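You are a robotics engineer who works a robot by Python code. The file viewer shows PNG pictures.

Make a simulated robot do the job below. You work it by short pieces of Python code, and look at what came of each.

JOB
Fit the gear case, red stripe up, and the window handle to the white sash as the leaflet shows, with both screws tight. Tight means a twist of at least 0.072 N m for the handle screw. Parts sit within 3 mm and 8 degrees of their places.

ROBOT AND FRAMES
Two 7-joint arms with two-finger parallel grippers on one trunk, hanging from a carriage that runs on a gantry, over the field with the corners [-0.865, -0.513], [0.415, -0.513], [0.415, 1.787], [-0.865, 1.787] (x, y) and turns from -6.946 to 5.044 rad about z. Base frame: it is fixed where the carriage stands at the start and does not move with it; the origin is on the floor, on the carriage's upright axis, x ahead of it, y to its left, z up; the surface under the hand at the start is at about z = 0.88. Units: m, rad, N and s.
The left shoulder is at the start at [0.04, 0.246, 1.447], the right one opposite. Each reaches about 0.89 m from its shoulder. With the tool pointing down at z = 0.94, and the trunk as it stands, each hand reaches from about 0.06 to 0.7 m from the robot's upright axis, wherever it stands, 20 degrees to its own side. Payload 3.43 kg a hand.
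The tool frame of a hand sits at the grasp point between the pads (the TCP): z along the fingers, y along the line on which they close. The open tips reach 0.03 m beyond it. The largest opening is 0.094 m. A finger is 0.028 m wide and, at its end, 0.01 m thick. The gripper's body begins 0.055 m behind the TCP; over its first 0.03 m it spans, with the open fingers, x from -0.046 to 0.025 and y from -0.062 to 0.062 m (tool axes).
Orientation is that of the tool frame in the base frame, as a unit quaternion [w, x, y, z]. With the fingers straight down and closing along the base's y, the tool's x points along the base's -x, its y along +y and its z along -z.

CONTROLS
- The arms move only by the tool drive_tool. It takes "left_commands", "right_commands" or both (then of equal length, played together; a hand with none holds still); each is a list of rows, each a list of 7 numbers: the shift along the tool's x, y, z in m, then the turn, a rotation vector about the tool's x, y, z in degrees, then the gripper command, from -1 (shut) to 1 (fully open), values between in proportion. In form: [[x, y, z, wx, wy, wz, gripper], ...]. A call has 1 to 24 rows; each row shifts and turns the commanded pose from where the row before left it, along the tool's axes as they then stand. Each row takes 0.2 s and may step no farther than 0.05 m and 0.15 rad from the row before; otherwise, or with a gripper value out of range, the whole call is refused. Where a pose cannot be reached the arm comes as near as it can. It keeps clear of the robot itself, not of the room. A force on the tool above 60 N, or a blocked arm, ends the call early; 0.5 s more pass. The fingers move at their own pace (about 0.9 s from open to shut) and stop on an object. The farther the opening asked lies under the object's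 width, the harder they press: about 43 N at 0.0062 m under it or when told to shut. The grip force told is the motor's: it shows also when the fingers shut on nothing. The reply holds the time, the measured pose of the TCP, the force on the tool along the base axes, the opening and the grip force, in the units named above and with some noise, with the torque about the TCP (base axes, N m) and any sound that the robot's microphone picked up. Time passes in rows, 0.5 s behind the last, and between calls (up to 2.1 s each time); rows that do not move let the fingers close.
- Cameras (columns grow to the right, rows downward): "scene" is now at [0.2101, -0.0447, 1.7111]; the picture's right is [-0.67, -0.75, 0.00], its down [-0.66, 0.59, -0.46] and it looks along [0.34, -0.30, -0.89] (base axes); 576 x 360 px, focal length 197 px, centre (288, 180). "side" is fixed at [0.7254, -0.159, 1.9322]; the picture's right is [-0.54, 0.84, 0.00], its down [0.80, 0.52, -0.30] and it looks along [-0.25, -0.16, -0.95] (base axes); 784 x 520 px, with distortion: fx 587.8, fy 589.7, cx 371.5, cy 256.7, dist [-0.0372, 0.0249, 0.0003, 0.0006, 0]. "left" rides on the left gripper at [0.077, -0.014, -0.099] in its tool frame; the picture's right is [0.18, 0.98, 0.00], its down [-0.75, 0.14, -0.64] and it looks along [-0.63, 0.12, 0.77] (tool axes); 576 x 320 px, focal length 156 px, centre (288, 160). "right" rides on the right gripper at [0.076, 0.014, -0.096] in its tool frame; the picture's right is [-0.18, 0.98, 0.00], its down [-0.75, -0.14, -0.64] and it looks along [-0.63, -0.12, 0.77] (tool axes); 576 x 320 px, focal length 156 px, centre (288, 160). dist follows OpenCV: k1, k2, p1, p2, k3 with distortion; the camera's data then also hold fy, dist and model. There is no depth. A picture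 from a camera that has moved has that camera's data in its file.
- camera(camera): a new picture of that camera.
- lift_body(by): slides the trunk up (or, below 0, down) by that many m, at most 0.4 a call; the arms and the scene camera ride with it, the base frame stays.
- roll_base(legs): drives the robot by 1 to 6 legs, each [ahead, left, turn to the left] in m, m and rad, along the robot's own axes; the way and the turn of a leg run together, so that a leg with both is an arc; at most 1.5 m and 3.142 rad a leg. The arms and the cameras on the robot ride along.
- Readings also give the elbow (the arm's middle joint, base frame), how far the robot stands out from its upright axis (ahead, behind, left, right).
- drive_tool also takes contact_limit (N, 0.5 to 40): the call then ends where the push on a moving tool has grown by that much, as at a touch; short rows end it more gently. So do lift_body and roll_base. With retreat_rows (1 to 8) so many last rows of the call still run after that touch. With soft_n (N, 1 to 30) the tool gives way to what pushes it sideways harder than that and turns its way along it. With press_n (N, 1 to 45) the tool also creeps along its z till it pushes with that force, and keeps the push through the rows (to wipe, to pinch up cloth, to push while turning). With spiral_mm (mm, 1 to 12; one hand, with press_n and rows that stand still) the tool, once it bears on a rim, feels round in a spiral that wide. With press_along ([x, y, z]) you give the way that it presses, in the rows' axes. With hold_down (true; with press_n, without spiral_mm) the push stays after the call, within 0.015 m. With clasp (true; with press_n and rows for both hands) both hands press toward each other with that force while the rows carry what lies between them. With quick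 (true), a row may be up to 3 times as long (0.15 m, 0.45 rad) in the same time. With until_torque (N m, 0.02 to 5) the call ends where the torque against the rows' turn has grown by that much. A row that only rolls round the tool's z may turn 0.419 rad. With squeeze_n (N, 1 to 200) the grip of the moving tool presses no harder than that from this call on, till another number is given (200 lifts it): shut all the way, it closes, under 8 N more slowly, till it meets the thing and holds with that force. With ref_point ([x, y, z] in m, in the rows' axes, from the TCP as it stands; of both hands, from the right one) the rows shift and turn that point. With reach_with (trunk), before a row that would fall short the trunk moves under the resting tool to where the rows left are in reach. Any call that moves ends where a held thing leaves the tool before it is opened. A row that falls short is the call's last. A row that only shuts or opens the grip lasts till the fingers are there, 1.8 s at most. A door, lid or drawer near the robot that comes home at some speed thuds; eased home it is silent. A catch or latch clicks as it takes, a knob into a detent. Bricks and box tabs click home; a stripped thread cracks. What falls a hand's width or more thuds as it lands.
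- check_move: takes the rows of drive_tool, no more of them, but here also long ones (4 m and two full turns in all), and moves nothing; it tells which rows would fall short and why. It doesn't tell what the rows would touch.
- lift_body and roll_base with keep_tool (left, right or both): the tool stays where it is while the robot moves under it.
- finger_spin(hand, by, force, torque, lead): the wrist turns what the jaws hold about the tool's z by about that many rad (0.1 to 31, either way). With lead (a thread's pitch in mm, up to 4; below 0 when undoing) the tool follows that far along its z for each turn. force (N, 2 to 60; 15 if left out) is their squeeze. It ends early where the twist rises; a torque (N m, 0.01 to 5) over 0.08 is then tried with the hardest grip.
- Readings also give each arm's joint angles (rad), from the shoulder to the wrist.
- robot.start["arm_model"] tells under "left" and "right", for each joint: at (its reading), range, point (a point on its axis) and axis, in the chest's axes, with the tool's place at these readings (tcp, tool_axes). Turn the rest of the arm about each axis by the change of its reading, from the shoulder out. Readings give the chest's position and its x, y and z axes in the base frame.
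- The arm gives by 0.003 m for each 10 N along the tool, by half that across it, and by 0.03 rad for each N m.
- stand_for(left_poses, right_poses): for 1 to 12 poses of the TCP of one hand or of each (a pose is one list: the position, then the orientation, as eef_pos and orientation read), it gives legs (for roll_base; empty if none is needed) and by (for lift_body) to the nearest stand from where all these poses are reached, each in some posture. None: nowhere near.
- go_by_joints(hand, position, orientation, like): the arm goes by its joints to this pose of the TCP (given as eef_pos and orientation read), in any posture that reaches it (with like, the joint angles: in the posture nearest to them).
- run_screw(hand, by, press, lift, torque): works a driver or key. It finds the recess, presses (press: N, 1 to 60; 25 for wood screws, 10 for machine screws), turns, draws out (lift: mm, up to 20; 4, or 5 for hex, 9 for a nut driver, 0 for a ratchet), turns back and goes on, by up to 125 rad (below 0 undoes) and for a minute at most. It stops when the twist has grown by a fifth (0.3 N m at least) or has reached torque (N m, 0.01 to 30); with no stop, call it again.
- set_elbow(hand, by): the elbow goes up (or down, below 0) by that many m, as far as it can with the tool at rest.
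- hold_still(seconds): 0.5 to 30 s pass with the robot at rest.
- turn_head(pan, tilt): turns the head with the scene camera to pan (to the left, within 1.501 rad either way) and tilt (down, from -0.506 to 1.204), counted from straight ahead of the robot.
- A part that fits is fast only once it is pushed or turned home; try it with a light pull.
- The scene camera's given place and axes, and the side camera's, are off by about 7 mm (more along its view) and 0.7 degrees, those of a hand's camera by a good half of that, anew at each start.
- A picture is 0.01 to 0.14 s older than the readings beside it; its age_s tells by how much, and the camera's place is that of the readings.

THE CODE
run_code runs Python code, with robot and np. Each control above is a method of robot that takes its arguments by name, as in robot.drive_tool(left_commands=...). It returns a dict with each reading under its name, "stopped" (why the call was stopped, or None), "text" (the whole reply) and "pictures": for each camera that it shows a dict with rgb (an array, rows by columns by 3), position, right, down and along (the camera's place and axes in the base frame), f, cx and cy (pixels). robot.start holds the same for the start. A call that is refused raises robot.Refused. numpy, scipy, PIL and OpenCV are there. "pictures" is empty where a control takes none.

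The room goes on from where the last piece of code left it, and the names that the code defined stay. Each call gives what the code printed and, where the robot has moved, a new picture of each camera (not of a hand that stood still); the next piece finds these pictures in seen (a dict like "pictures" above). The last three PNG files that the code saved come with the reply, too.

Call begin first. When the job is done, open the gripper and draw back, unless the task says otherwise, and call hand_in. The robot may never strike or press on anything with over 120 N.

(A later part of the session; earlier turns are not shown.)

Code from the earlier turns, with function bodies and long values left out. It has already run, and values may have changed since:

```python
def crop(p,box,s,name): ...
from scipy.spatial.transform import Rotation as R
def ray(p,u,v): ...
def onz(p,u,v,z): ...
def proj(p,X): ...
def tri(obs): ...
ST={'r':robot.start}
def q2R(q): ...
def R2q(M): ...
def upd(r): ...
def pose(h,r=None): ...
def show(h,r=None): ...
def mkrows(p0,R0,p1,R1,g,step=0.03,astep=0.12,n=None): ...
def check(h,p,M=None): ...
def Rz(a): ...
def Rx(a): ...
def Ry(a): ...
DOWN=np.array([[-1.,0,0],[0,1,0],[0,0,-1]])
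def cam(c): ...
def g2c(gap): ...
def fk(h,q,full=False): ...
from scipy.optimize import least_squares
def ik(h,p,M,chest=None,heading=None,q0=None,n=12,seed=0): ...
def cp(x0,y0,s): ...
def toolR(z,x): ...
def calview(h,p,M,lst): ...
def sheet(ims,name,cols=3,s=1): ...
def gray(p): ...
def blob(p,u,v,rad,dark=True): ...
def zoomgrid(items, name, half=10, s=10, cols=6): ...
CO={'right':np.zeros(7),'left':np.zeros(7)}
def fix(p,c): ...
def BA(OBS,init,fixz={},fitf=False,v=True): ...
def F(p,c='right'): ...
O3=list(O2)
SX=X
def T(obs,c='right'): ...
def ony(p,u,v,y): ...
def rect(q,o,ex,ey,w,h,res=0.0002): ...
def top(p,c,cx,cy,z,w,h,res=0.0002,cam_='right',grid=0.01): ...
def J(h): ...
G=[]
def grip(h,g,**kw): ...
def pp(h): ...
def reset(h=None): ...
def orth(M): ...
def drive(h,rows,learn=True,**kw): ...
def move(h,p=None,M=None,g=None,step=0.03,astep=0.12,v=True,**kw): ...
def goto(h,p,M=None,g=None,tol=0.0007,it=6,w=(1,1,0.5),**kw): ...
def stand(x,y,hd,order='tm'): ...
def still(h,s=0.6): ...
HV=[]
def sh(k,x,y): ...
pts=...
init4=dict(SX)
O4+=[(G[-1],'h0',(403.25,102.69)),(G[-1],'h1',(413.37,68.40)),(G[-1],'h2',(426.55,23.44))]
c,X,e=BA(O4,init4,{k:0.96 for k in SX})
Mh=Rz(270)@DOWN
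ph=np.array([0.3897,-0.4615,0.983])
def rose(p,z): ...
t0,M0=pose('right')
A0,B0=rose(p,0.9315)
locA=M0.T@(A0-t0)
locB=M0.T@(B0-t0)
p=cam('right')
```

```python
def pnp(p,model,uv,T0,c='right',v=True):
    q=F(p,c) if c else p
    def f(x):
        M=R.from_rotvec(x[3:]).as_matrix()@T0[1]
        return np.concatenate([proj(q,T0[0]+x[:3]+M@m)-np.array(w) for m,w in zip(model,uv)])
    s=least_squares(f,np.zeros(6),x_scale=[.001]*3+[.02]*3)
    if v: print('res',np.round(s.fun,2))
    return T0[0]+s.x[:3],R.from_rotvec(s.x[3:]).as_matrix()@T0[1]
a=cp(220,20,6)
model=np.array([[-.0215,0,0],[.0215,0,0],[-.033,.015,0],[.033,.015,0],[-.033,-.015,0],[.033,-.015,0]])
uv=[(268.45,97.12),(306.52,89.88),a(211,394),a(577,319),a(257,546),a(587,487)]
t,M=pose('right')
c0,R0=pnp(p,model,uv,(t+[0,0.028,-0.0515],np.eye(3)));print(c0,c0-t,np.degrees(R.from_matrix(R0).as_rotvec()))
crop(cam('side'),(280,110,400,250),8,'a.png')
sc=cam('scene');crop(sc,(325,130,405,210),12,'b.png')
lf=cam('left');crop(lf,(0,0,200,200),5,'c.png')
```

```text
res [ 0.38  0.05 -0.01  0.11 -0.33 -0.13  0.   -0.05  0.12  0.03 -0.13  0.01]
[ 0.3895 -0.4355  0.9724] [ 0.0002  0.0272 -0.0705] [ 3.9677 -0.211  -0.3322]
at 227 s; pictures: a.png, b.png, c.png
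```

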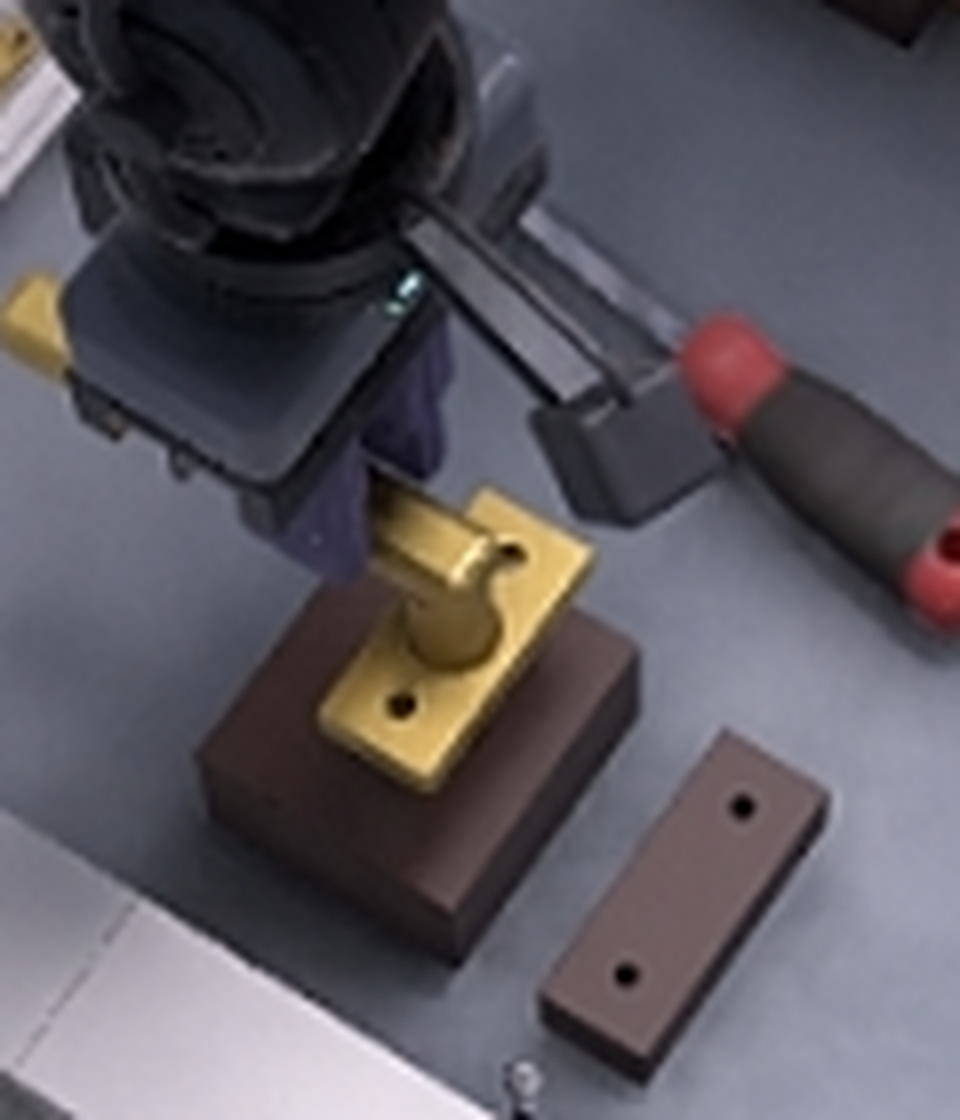

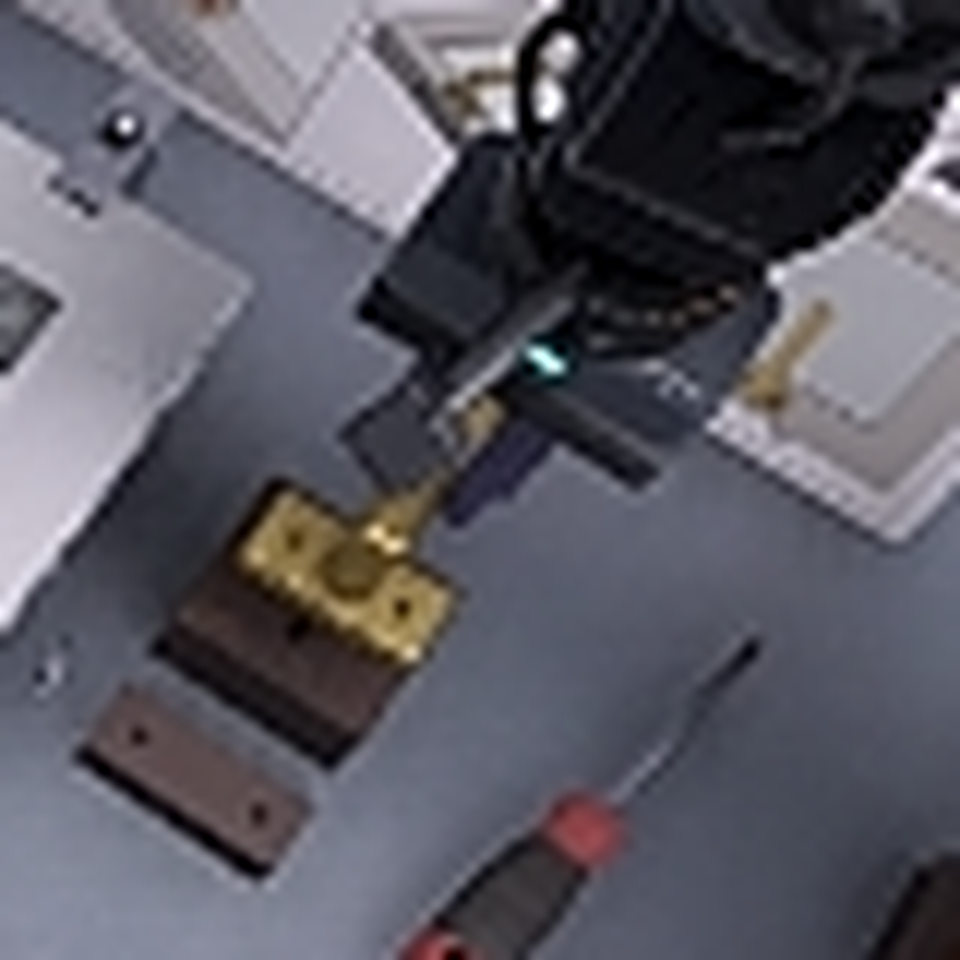

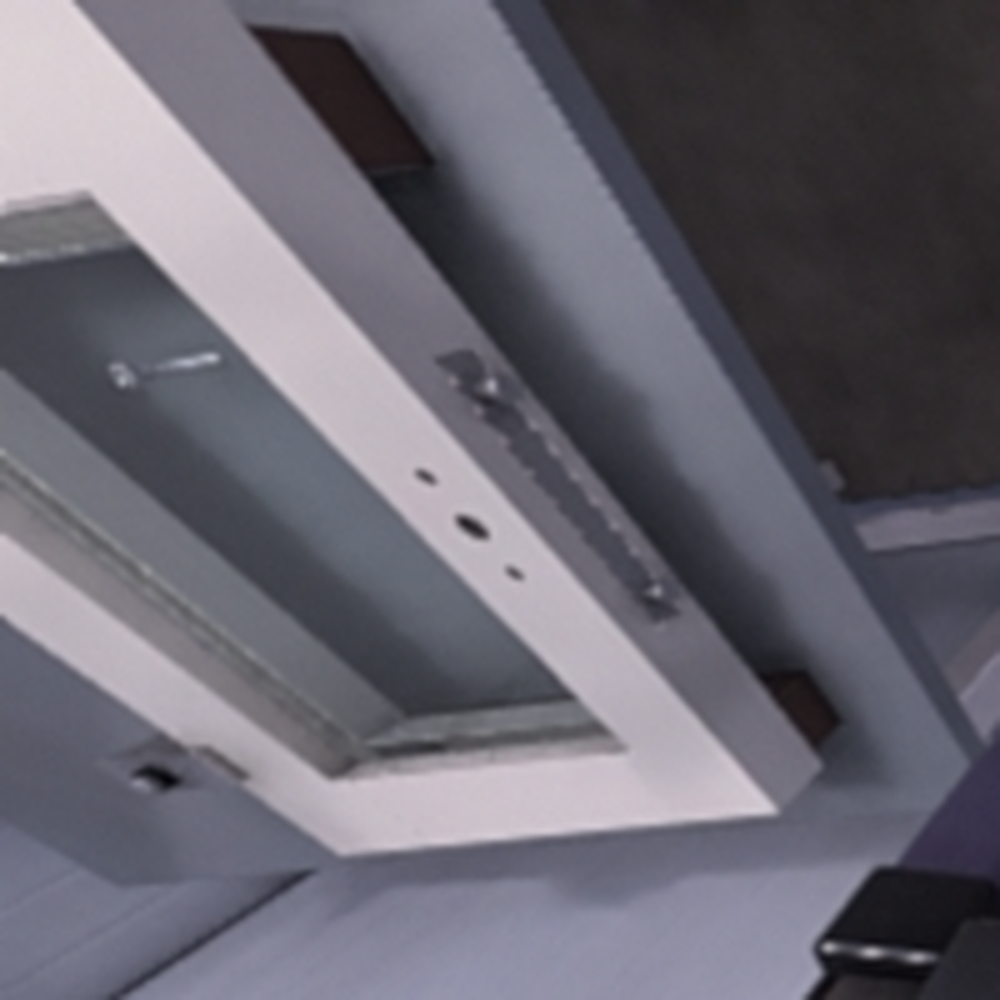

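```python
still('right',0.5)
p=cam('right');print(blob(p,268,97,5),blob(p,306.5,90,5))
for k in range(5):
    p=cam('right');print(ST['r']['time_s'],np.round(blob(p,268,97,5),2),np.round(blob(p,306.5,90,5),2))
crop(p,(250,80,340,180),10,'a.png')
print(ST['r']['text'])
```

```text
right t 227.5 p [ 0.3894 -0.4626  1.0429] z [-0.0014  0.0014 -1.    ] y [ 1.     -0.0057 -0.0014] F [-0.6, -0.1, -1.4] M [0.03, -0.02, 0.0] gap 0.0182 43.3 stop None
(268.44838745884465, 97.1213147261299) (306.5220268183095, 89.87856290367874)
227.5 [268.45  97.11] [306.53  89.88]
227.5 [268.45  97.11] [306.54  89.87]
227.5 [268.44  97.12] [306.53  89.88]
227.5 [268.45  97.12] [306.52  89.88]
227.5 [268.45  97.12] [306.53  89.87]
time_s: 227.5
left_eef_pos: [0.6456, 0.1582, 1.2026]
left_orientation: [0.003, 0.151, 0.988, 0.002]
left_wrist_force: [-0.1, 0.0, 0.6]
left_mean force: [0.01, 0.07, -0.2]
left_moment: [0.02, -0.03, -0.01]
left_finger_gap: 0.0939
left_finger_force: 0.0
left_joint angles: [2.449, 0.759, -2.557, 2.494, -0.937, 0.143, -3.011]
left_elbow: [0.6797, 0.3918, 1.6303]
right_eef_pos: [0.3894, -0.4626, 1.0429]
right_orientation: [-0.001, 0.709, 0.705, 0.0]
right_wrist_force: [-0.6, -0.1, -1.4]
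right_mean force: [0.13, 0.16, -1.34]
right_moment: [0.03, -0.02, 0.0]
right_finger_gap: 0.0182
right_finger_force: 43.3
right_joint angles: [1.808, 1.124, -2.361, 1.834, -0.991, -0.042, -3.012]
right_elbow: [0.1532, -0.469, 1.468]
trunk travel left (down, up): [-0.603, 0.178]
robot x, y, heading: [0.2486, 0.1028, -0.532]
stands out: [0.465, 0.094, 0.548, 0.623]
chest position: [0.2489, 0.1028, 1.45]
chest axes: [[0.8618, -0.5072, -0.0001], [0.5072, 0.8618, 0.0001], [0.0, -0.0001, 1.0]]
head pan, tilt: [-0.398, 1.201]
at 228 s; pictures: scene, side, a.png
```

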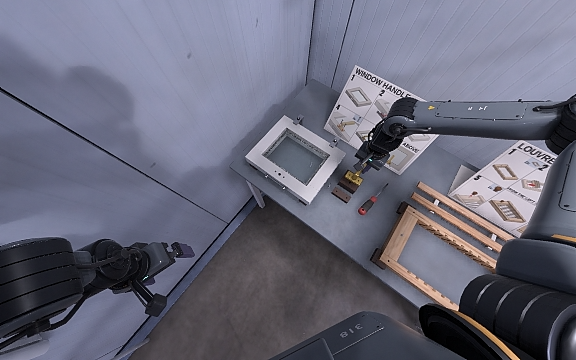

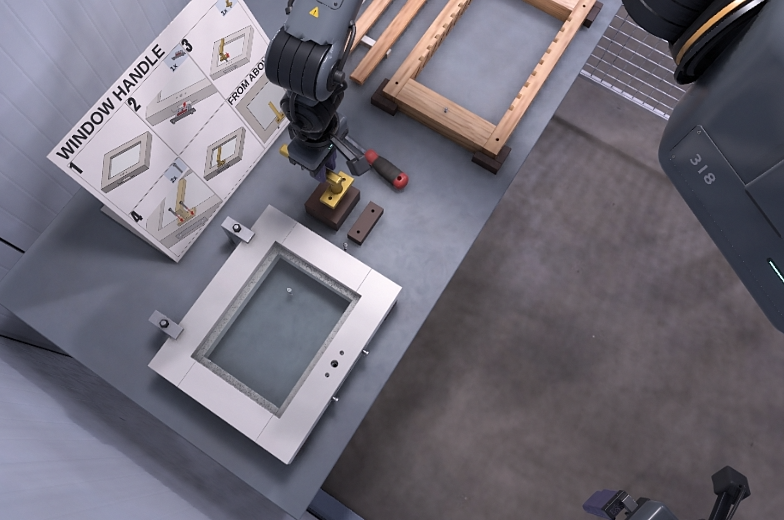

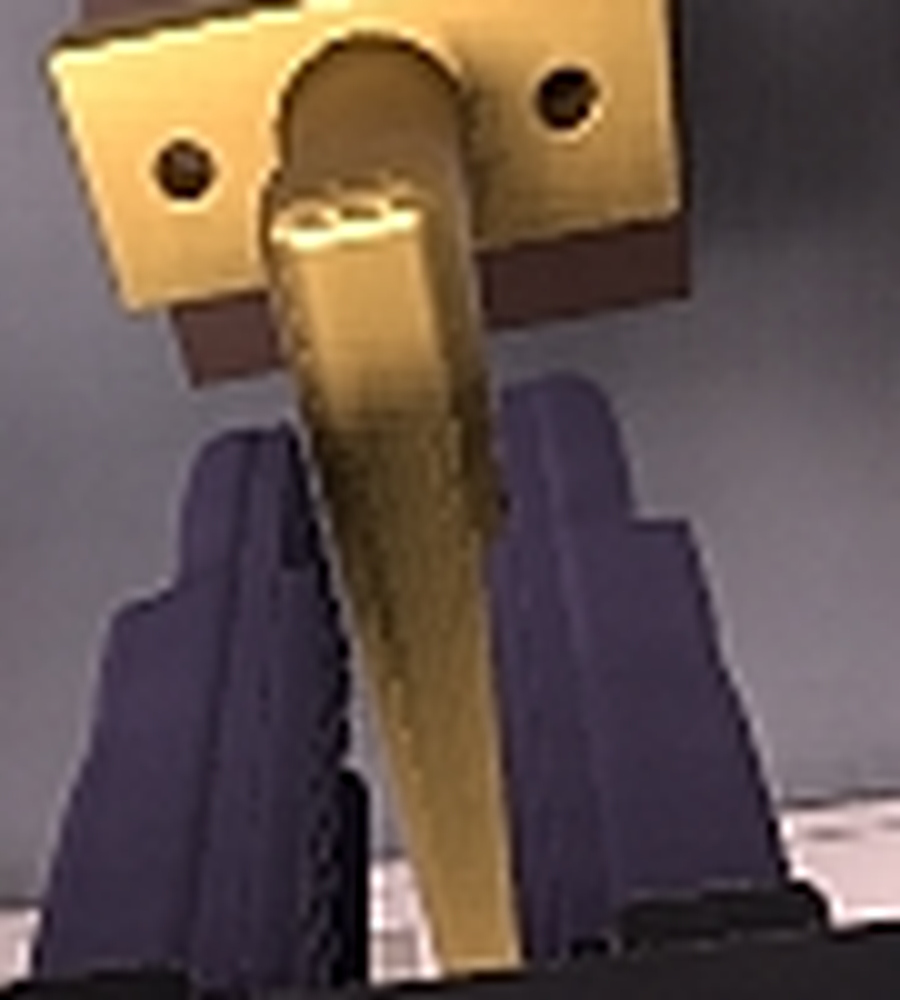

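```python
q=F(p);t,M=pose('right')
for z in [0.03,0.025,0.02,0.015,0.01,0.0]:
    print(z,(proj(q,t+M@[0.014,0.009,z])-[250,80])*10,(proj(q,t+M@[0.014,-0.009,z])-[250,80])*10)
for z in [0.01,0.015,0.02,0.025,0.03,0.035]:
    print('neck end',z,(proj(q,t+M@[0.036,-0.006,z])-[250,80])*10,(proj(q,t+M@[0.036,0.006,z])-[250,80])*10)
a=cp(250,80,10)
sd=cam('side')
```

```text
0.03 [486.2549 390.034 ] [304.7981 421.0592]
0.025 [488.873  413.6362] [302.7593 445.1112]
0.02 [491.6301 438.4901] [300.6139 470.4197]
0.015 [494.5373 464.6977] [298.3535 497.086 ]
0.01 [497.6073 492.3729] [295.9684 525.2221]
0.0 [504.2936 552.6482] [290.7809 586.4188]
neck end 0.01 [272.7446 280.3265] [421.8146 253.1226]
neck end 0.015 [276.0895 256.3427] [420.7007 229.6865]
neck end 0.02 [279.2407 233.7482] [419.652 207.623]
neck end 0.025 [282.2145 212.4257] [418.6629 186.8149]
neck end 0.03 [285.0255 192.2708] [417.7286 167.158 ]
neck end 0.035 [287.6866 173.19  ] [416.8446 148.5594]
at 228 s; pictures: none, as the robot has not moved
```

```python
a=cp(220,20,6)
t,M=pose('right')
dz=t[2]-0.9829
uv0=[a(284,492),a(531,447),a(196,424),a(595,341),a(247,583),a(606,519)]
pre=[onz(q,*w,0.9315+dz) for w in uv0];cen=(pre[0]+pre[1])/2
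for zt in [0.972,0.976]:
    hi=[onz(q,*a(345,549),zt+dz),onz(q,*a(436,533),zt+dz)]
    model=np.array(pre+hi)-cen;print(model)
    uv=[a(290.7,462.7),a(519.1,419.3),a(211,394),a(577,319),a(257,546),a(587,487),a(347,504),a(429,489)]
    c0,R0=pnp(p,model,uv,(cen,np.eye(3)));print(cen-t,c0-t,np.degrees(R.from_matrix(R0).as_rotvec()))
```

```text
[[-0.0214  0.0002  0.    ]
 [ 0.0214 -0.0002  0.    ]
 [-0.0327  0.0138  0.    ]
 [ 0.0329  0.0139  0.    ]
 [-0.0327 -0.0147  0.    ]
 [ 0.0331 -0.015   0.    ]
 [-0.0072  0.0046  0.0405]
 [ 0.0053  0.0045  0.0405]]
res [ 0.07 -0.43 -0.07 -0.09 -0.04  0.32 -0.04  0.19 -0.14  0.03  0.23 -0.02 -0.01 -0.05  0.02  0.03]
[ 0.0008  0.0283 -0.0514] [ 0.0002  0.0279 -0.0689] [-0.0887 -0.2237 -0.1679]
[[-0.0214  0.0002  0.    ]
 [ 0.0214 -0.0002  0.    ]
 [-0.0327  0.0138  0.    ]
 [ 0.0329  0.0139  0.    ]
 [-0.0327 -0.0147  0.    ]
 [ 0.0331 -0.015   0.    ]
 [-0.0066  0.0062  0.0445]
 [ 0.0055  0.0061  0.0445]]
res [ 0.06 -0.43 -0.06 -0.08 -0.06  0.34 -0.03  0.2  -0.14  0.01  0.23 -0.03  0.02 -0.06 -0.01  0.03]
[ 0.0008  0.0283 -0.0514] [ 0.0002  0.0279 -0.0689] [ 0.1469 -0.2399 -0.1653]
at 228 s; pictures: none, as the robot has not moved
```

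```python
move('right',[0.3897,-0.4615,1.10],Mh,step=0.01)
move('right',[0.6448,-0.2961,1.10],Mh,step=0.015);J('right')
goto('right',[0.6448,-0.2961,1.088],Mh,step=0.005,tol=0.0005,w=(1,1,0.1))
p=cam('right');print(np.round(blob(p,268,97,5),2),np.round(blob(p,306.5,90,5),2))
crop(p,(220,20,380,170),6,'a.png')
lf=cam('left');crop(lf,(0,20,160,160),6,'b.png')
```

```text
right t 229.3 p [ 0.3904 -0.4606  1.1003] z [ 0.  0. -1.] y [ 1.     -0.0057  0.    ] F [0.4, -0.5, -1.9] M [0.02, -0.02, -0.02] gap 0.0182 43.3 stop None
right t 234.0 p [ 0.6433 -0.295   1.099 ] z [-0.0014  0.0014 -1.    ] y [ 1.     -0.0057 -0.0014] F [0.8, -0.6, -1.2] M [0.01, -0.02, 0.02] gap 0.0182 43.7 stop None
right [ 1.68  0.38 -2.03  1.44 -1.17  0.16 -2.59] elbow [0.3919, -0.3769, 1.4675] []
right t 234.9 p [ 0.6449 -0.296   1.0868] z [-0.0014  0.0014 -1.    ] y [ 1.     -0.0057 -0.0014] F [-0.8, 1.0, -0.7] M [-0.01, 0.03, 0.02] gap 0.0182 43.2 stop None
[268.24  97.55] [306.87  92.96]
at 235 s; pictures: scene, right, side, a.png, b.png
```

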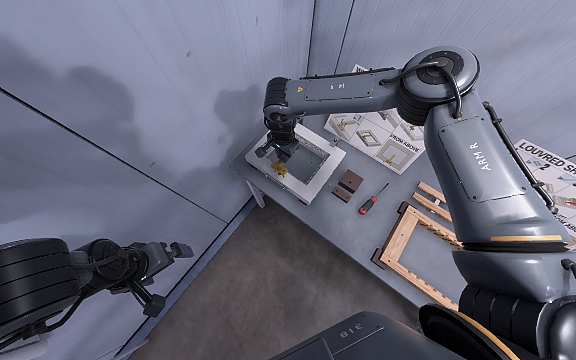

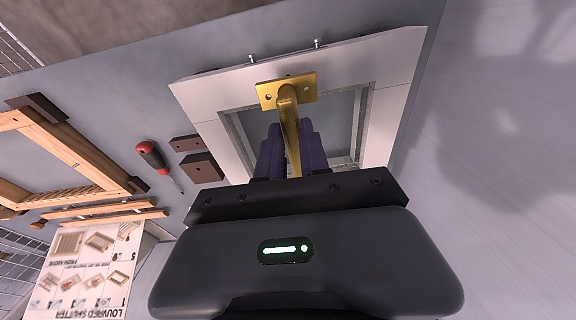

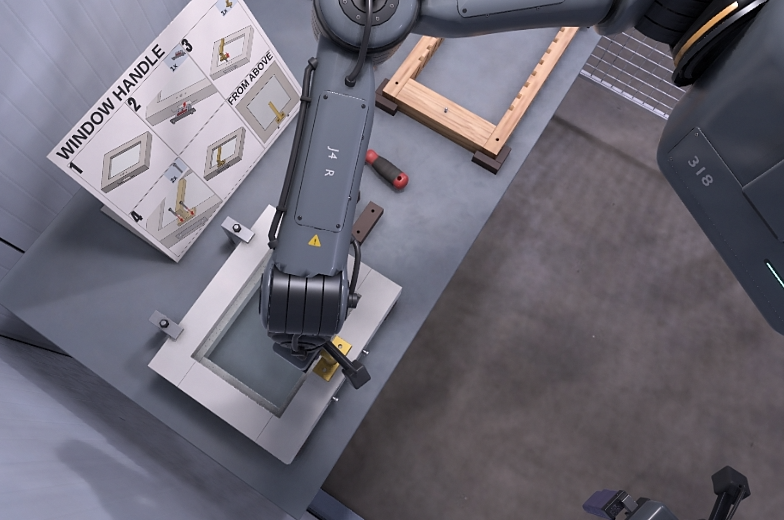

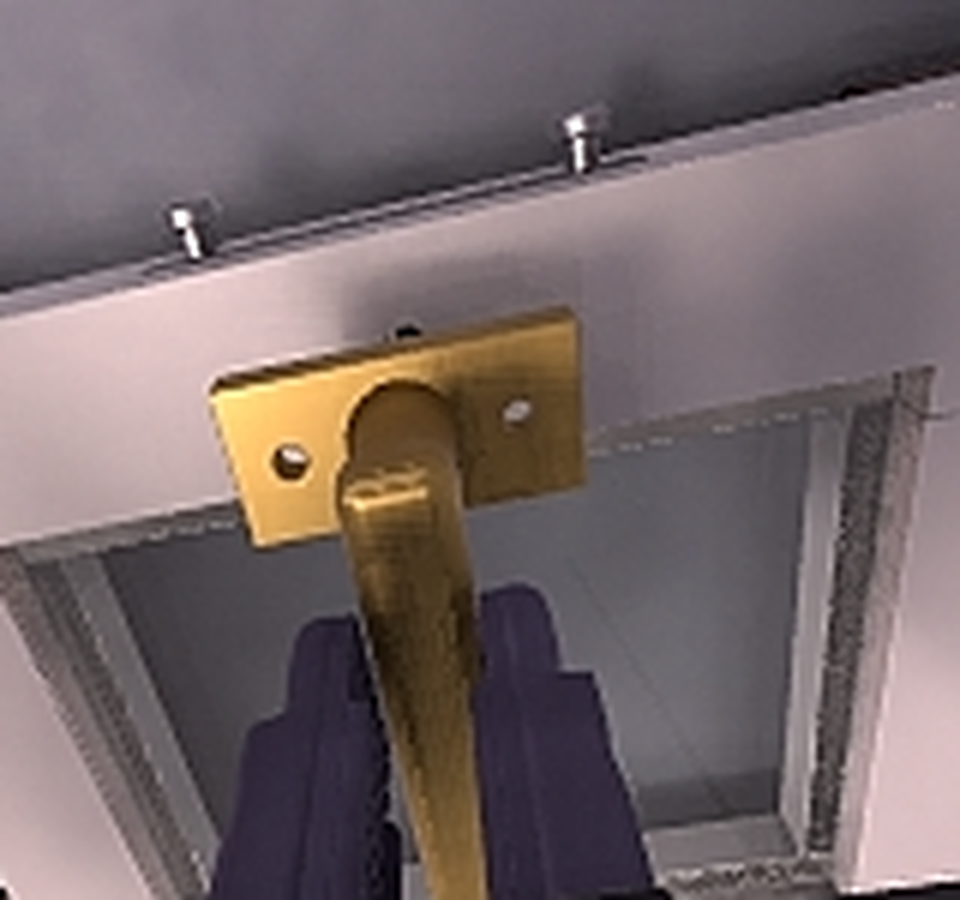

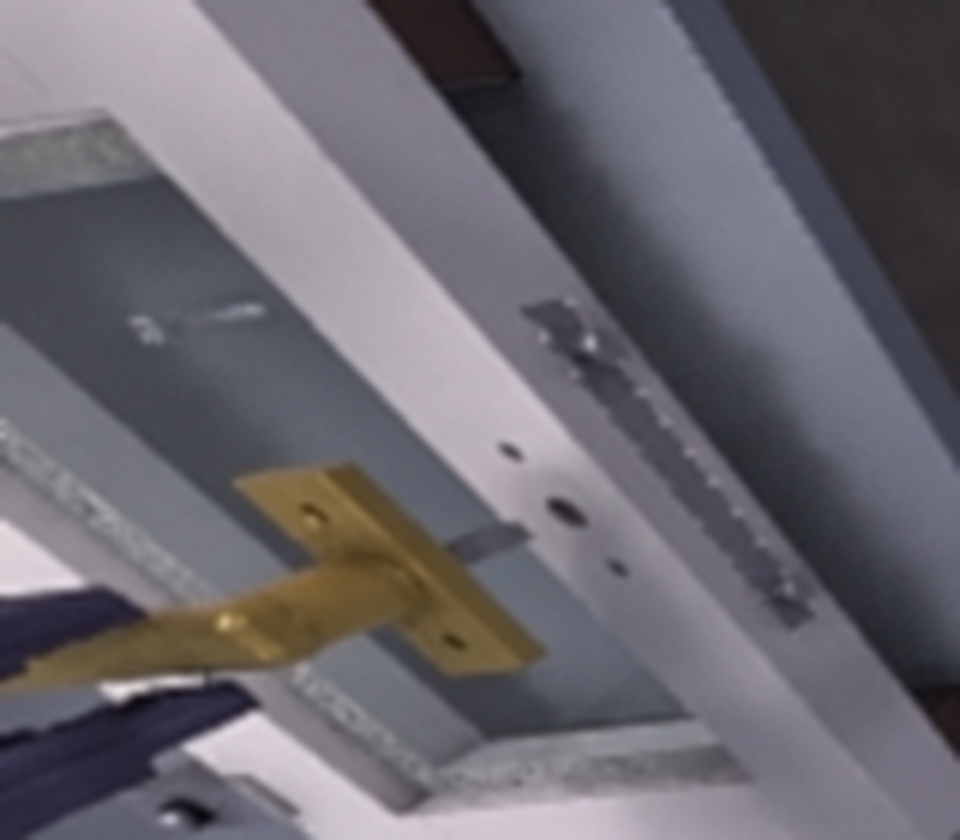

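```python
goto('right',[0.6448,-0.2961,1.061],Mh,step=0.004,tol=0.0005,w=(1,1,0.1),contact_limit=4)
r=move('right',[0.6448,-0.2961,1.033],Mh,step=0.002,contact_limit=4);still('right')
p=cam('right');crop(p,(220,20,380,170),6,'a.png')
lf=cam('left');crop(lf,(0,20,160,160),6,'b.png')
```

```text
right t 239.0 p [ 0.6451 -0.2959  1.0604] z [-0.0028 -0.     -1.    ] y [ 1.      0.0042 -0.0028] F [0.0, -0.3, -2.0] M [0.0, 0.01, 0.0] gap 0.0182 43.3 stop None
STOPPED stopped in row 14 (right hand): the force on the tool changed by as much as was asked; the commanded pose now 
right t 242.2 p [ 0.6456 -0.2953  1.0396] z [-0.0057 -0.     -1.    ] y [ 1.      0.0057 -0.0057] F [0.3, -0.4, 0.4] M [0.04, 0.06, -0.03] gap 0.0182 43.3 stop stopped in row 14 (right hand): the force on the tool changed by as much as was asked; the commanded pose now lies on the row's line, as far along as the tool got
right t 242.8 p [ 0.6456 -0.2954  1.0396] z [-0.0042  0.0014 -1.    ] y [ 1.      0.0042 -0.0042] F [-0.5, 0.3, 0.9] M [0.01, 0.07, 0.02] gap 0.0182 43.2 stop None
at 243 s; pictures: scene, right, side, a.png, b.png
```

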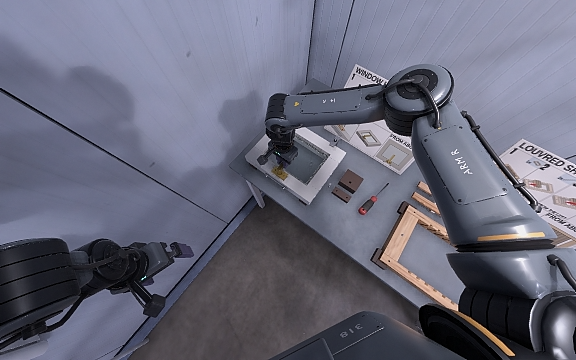

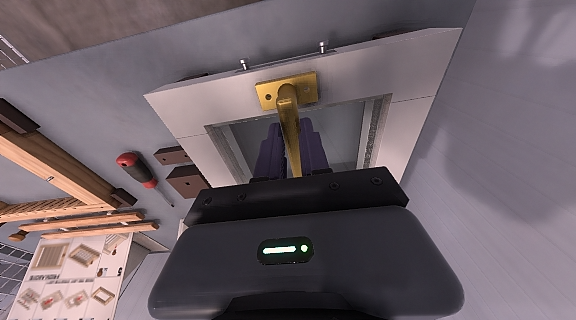

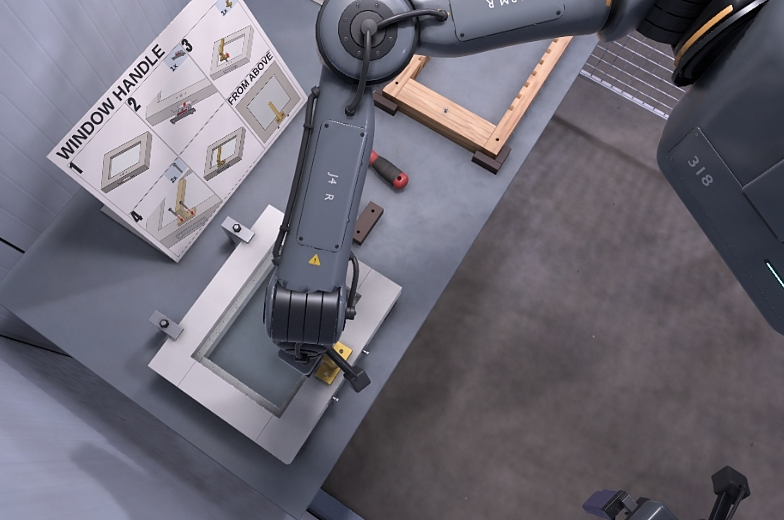

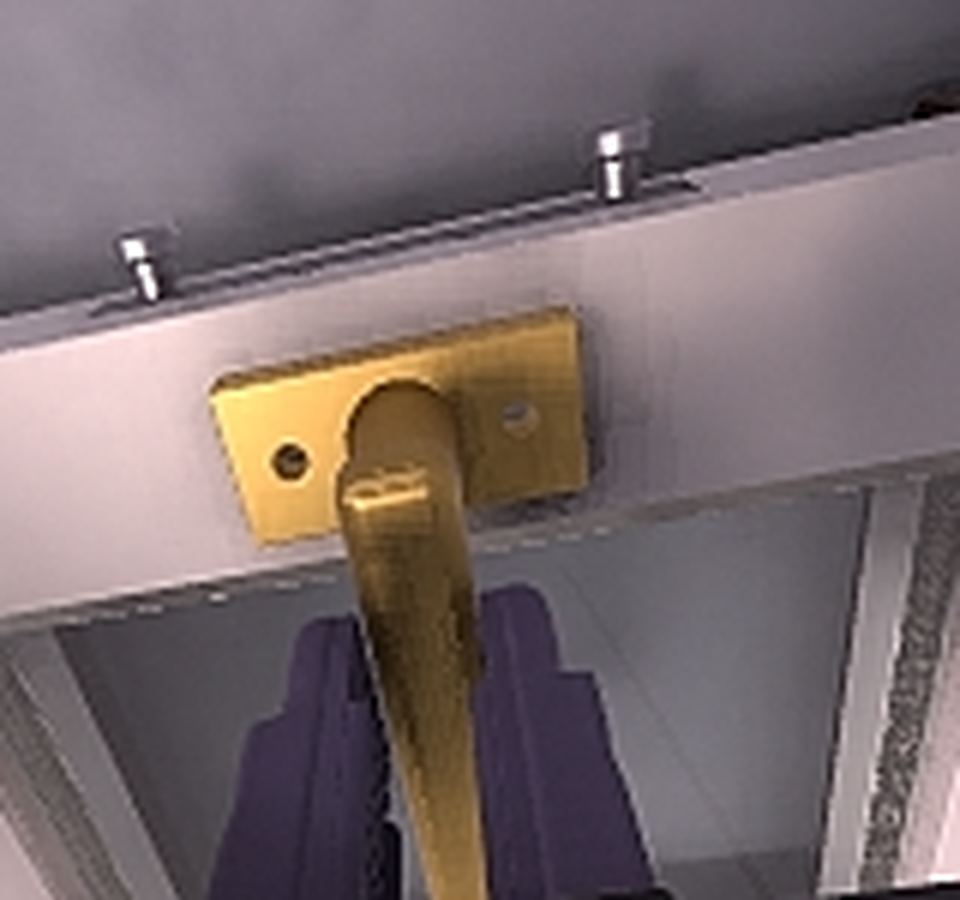

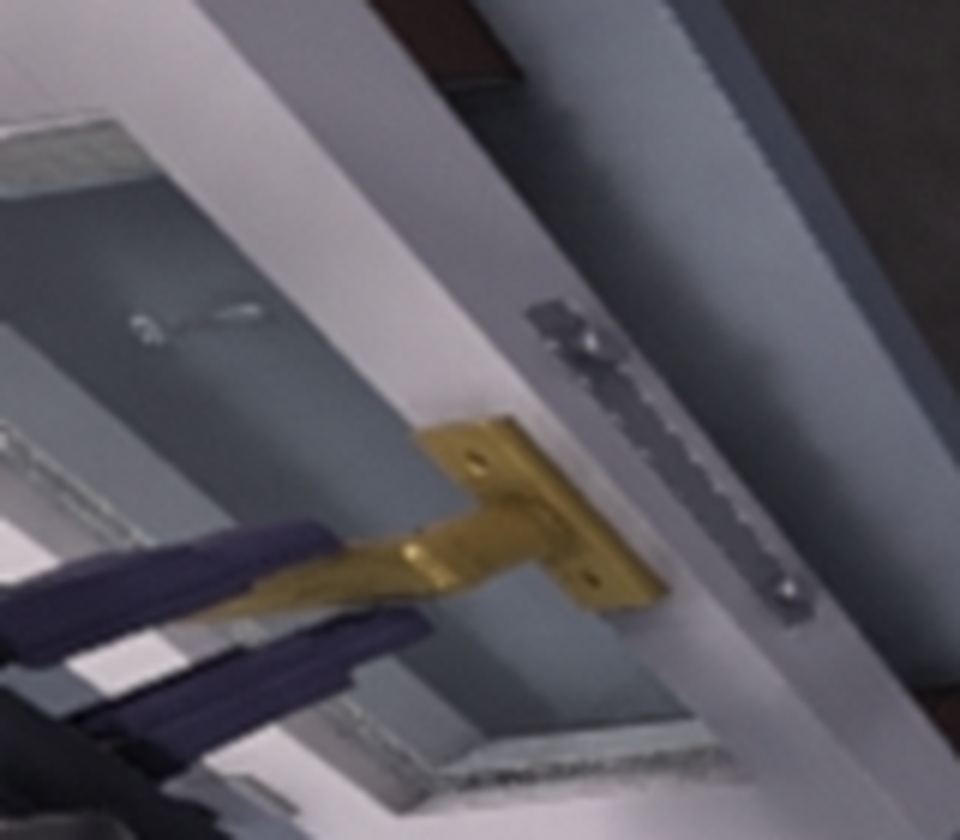

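```python
r=move('right',[0.6450,-0.2957,1.031],Mh,step=0.002,contact_limit=10);still('right');print([l for l in r['text'].split('\n')][-3:])
r=move('right',[0.6450,-0.2957,1.0385],Mh,step=0.003)
grip('right',g2c(0.04))
move('right',[0.645,-0.296,1.07],Mh,step=0.015)
HH=[]
calview('right',[0.645,-0.335,1.055],Mh,HH)
calview('right',[0.66,-0.27,1.06],Rx(-20)@Mh,HH)
crop(HH[0],(220,0,380,120),7,'a.png');crop(HH[1],(200,40,380,170),7,'b.png')
```

```text
STOPPED stopped in row 4 (right hand): the force on the tool changed by as much as was asked; the commanded pose now l
right t 244.1 p [ 0.6454 -0.2948  1.0395] z [-0.0043  0.0071 -1.    ] y [ 1.      0.0057 -0.0042] F [0.1, -0.2, 0.4] M [0.04, -0.01, -0.01] gap 0.0182 43.1 stop stopped in row 4 (right hand): the force on the tool changed by as much as was asked; the commanded pose now lies on the row's line, as far along as the tool got
right t 244.7 p [ 0.6451 -0.2946  1.0397] z [ 0.0014  0.0014 -1.    ] y [ 1.     -0.0028  0.0014] F [0.2, -0.1, 0.7] M [0.06, 0.05, -0.02] gap 0.0182 43.4 stop None
['chest axes: [[0.8618, -0.5072, 0.0], [0.5072, 0.8618, 0.0], [0.0, 0.0, 1.0]]', 'head pan, tilt: [-0.398, 1.201]', "stopped in row 4 (right hand): the force on the tool changed by as much as was asked; the commanded pose now lies on the row's line, as far along as the tool got"]
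right t 245.0 p [ 0.6451 -0.2945  1.0397] z [ 0.  0. -1.] y [ 1.     -0.0028  0.    ] F [0.3, 2.4, 3.6] M [0.23, 0.17, -0.03] gap 0.0182 43.1 stop None
right t 246.2 p [ 0.6451 -0.2948  1.0396] z [ 0.0014  0.0014 -1.    ] y [ 1.     -0.0057  0.0014] F [0.3, 0.0, 0.5] M [-0.03, 0.02, 0.0] gap 0.0403 0.2 stop None
right t 247.2 p [ 0.6452 -0.2972  1.0698] z [ 0.0071 -0.0043 -1.    ] y [ 1.     -0.0056  0.0071] F [0.1, 0.6, 0.1] M [-0.03, 0.0, -0.03] gap 0.0403 0.0 stop None
[ 0.6443 -0.335   1.0553] [ 1.61  0.38 -2.08  1.31 -1.09  0.15 -2.71] []
[ 0.6617 -0.2713  1.0606] [ 1.63  0.1  -2.13  1.35 -1.28 -0.09 -2.4 ] []
at 250 s; pictures: scene, right, side, a.png, b.png
```

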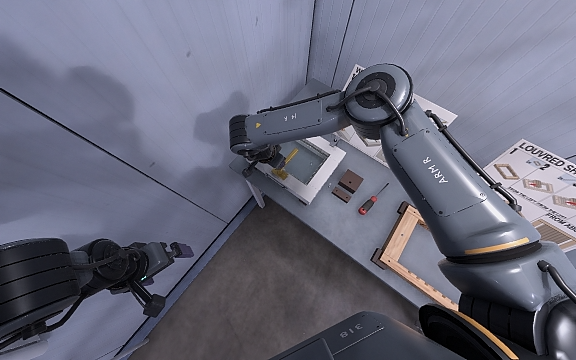

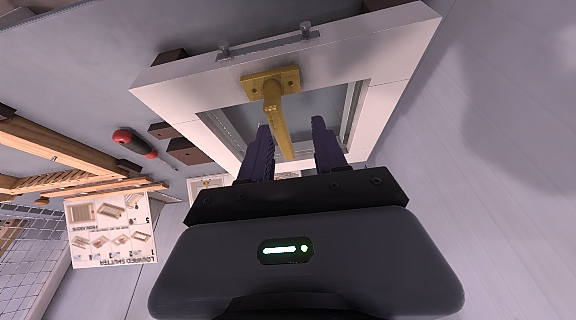

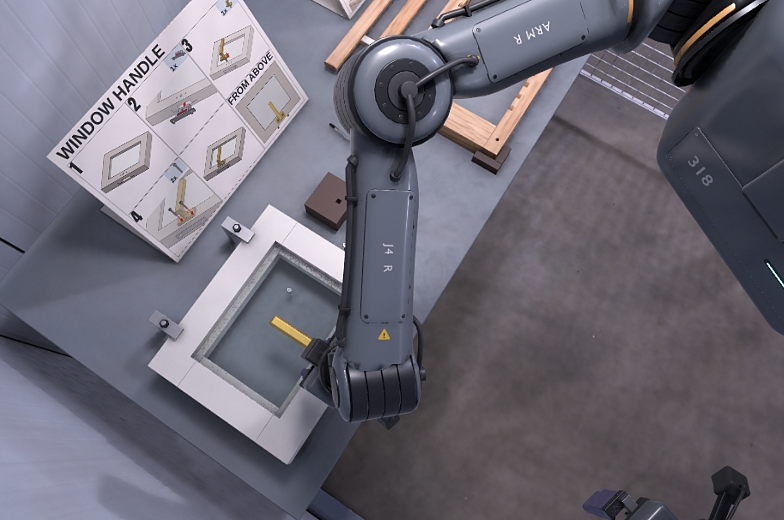

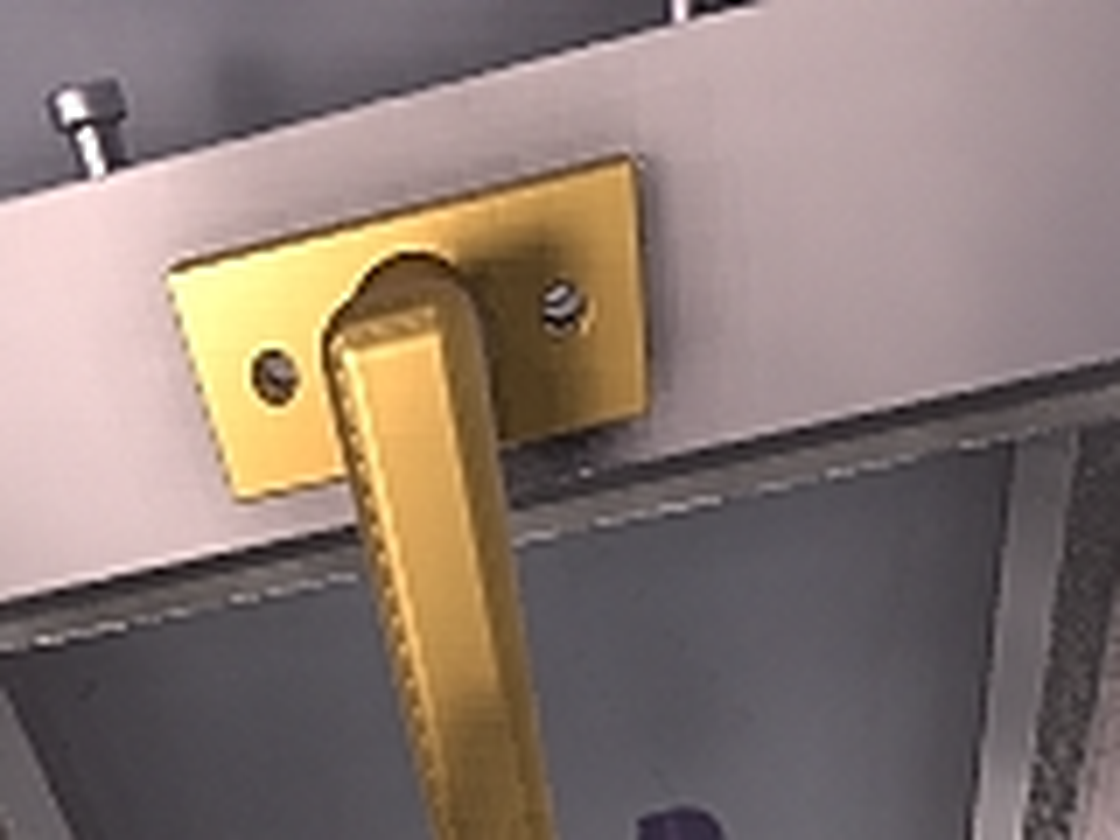

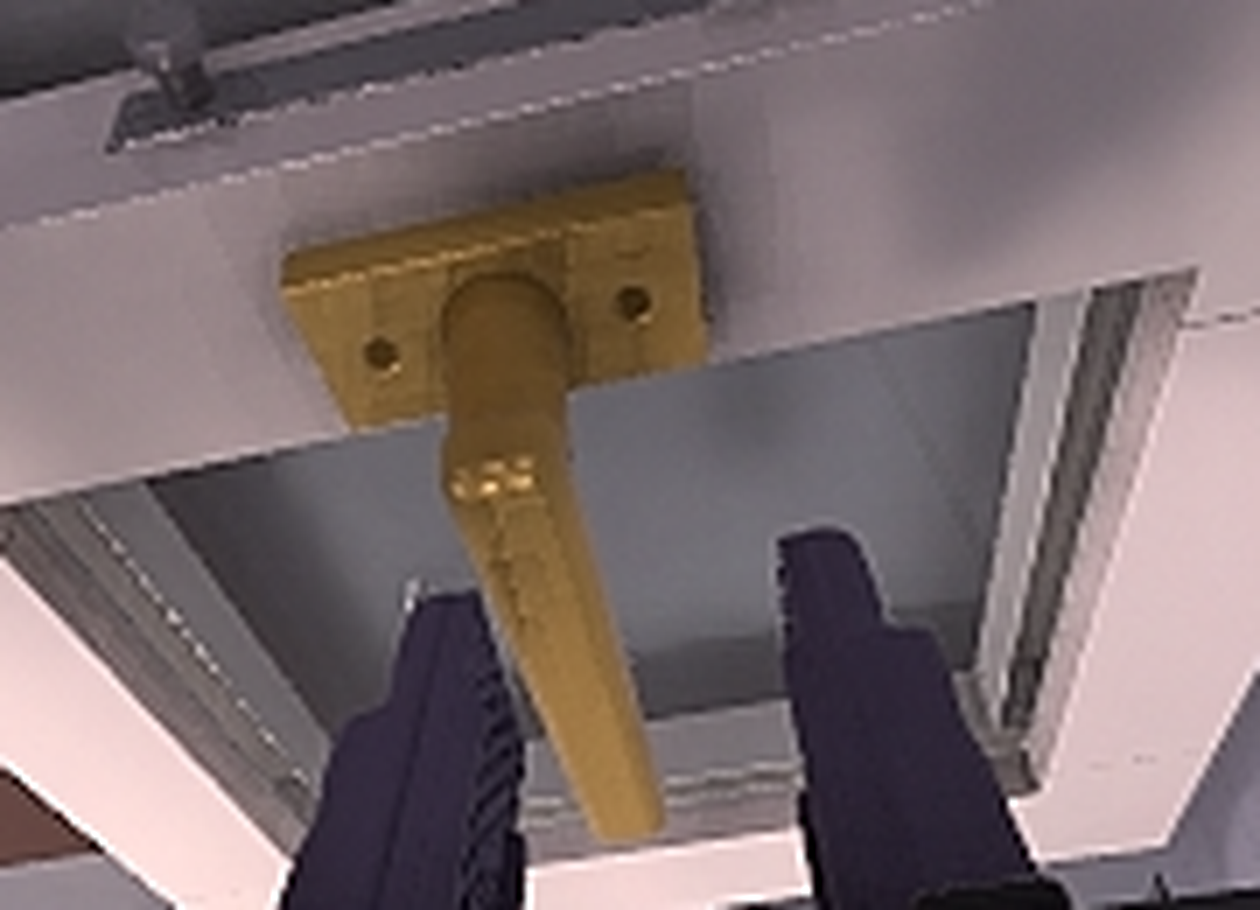

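```python
a=cp(220,0,7);b=cp(200,40,7)
print('A',T([(HH[0],*a(275,377)),(HH[1],*b(381,355))]),onz(F(HH[0]),*a(275,377),0.970))
print('B',T([(HH[0],*a(562,308)),(HH[1],*b(633,303))]),onz(F(HH[0]),*a(562,308),0.970))
print('rose front bottom/top',ony(F(HH[1]),*b(682,170),-0.2535),ony(F(HH[1]),*b(693,203),-0.2535))
reset()
move('right',[0.60,-0.29,1.09],Rz(200)@DOWN,g=g2c(0.024))
move('right',[0.52,-0.33,1.09],Rz(60)@DOWN)
S1=[]
calview('right',[0.60,-0.285,1.06],Rz(0)@DOWN,S1)
move('right',[0.45,-0.37,1.05],DOWN,v=False)
goto('right',[0.4456,-0.3768,0.985],DOWN,it=1);J('right')
p=cam('right');p['tcp']=pose('right');S1.append(p)
goto('right',[0.4456,-0.3768,0.957],DOWN,step=0.01,tol=0.0006,w=(1,1,0.1));J('right')
p=cam('right');p['tcp']=pose('right');S1.append(p)
crop(S1[0],(230,60,390,170),7,'a.png');crop(S1[1],(250,90,330,170),10,'b.png');crop(S1[2],(250,90,330,170),10,'c.png')
for p in S1[1:]: print((proj(F(p),[0.4526,-0.3768,0.9155])-[250,90])*10,(proj(F(p),[0.4526,-0.3768,0.88])-[250,90])*10)
```

```text
A (array([ 0.6233, -0.2702,  0.9702]), [0.0002, 0.0002]) [ 0.6231 -0.2702  0.97  ]
B (array([ 0.6665, -0.2701,  0.9705]), [0.0005, 0.0005]) [ 0.6661 -0.2701  0.97  ]
rose front bottom/top [ 0.6778 -0.2535  0.9656] [ 0.6786 -0.2535  0.9746]
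right t 252.9 p [ 0.599  -0.2888  1.0895] z [ 0.002   0.0003 -1.    ] y [ 0.3445 -0.9388  0.0003] F [-0.2, 0.1, -0.2] M [0.0, 0.04, -0.02] gap 0.0243 0.0 stop None
right t 257.4 p [ 0.5181 -0.3297  1.0882] z [ 0.0007  0.0027 -1.    ] y [-0.866   0.5     0.0007] F [0.0, -0.2, 0.0] M [0.02, 0.03, -0.05] gap 0.0243 0.0 stop None
[ 0.5979 -0.2858  1.0598] [ 1.49  0.51 -1.83  1.57 -1.28 -0.06  2.1 ] []
right t 263.3 p [ 0.4455 -0.3772  0.9852] z [-0.002  0.004 -1.   ] y [-0.002  1.     0.004] F [-0.2, -0.2, -0.1] M [0.01, -0.01, 0.0] gap 0.0243 0.0 stop None
right [ 1.36  0.95 -1.94  1.79 -1.07 -0.22  1.84] elbow [0.2101, -0.4605, 1.3909] []
right t 268.3 p [ 0.4451 -0.3761  0.959 ] z [ 0.002 -0.006 -1.   ] y [-0.002  1.    -0.006] F [-0.1, -0.2, 0.2] M [0.03, -0.01, -0.01] gap 0.0243 0.1 stop None
right [ 1.31  0.92 -1.95  1.73 -1.01 -0.26  1.81] elbow [0.2176, -0.4578, 1.3784] []
[413.7846 311.3485] [409.6721 198.289 ]
[421.2923 430.4548] [418.2233 289.1037]
at 268 s; pictures: scene, right, side, a.png, b.png, c.png
```

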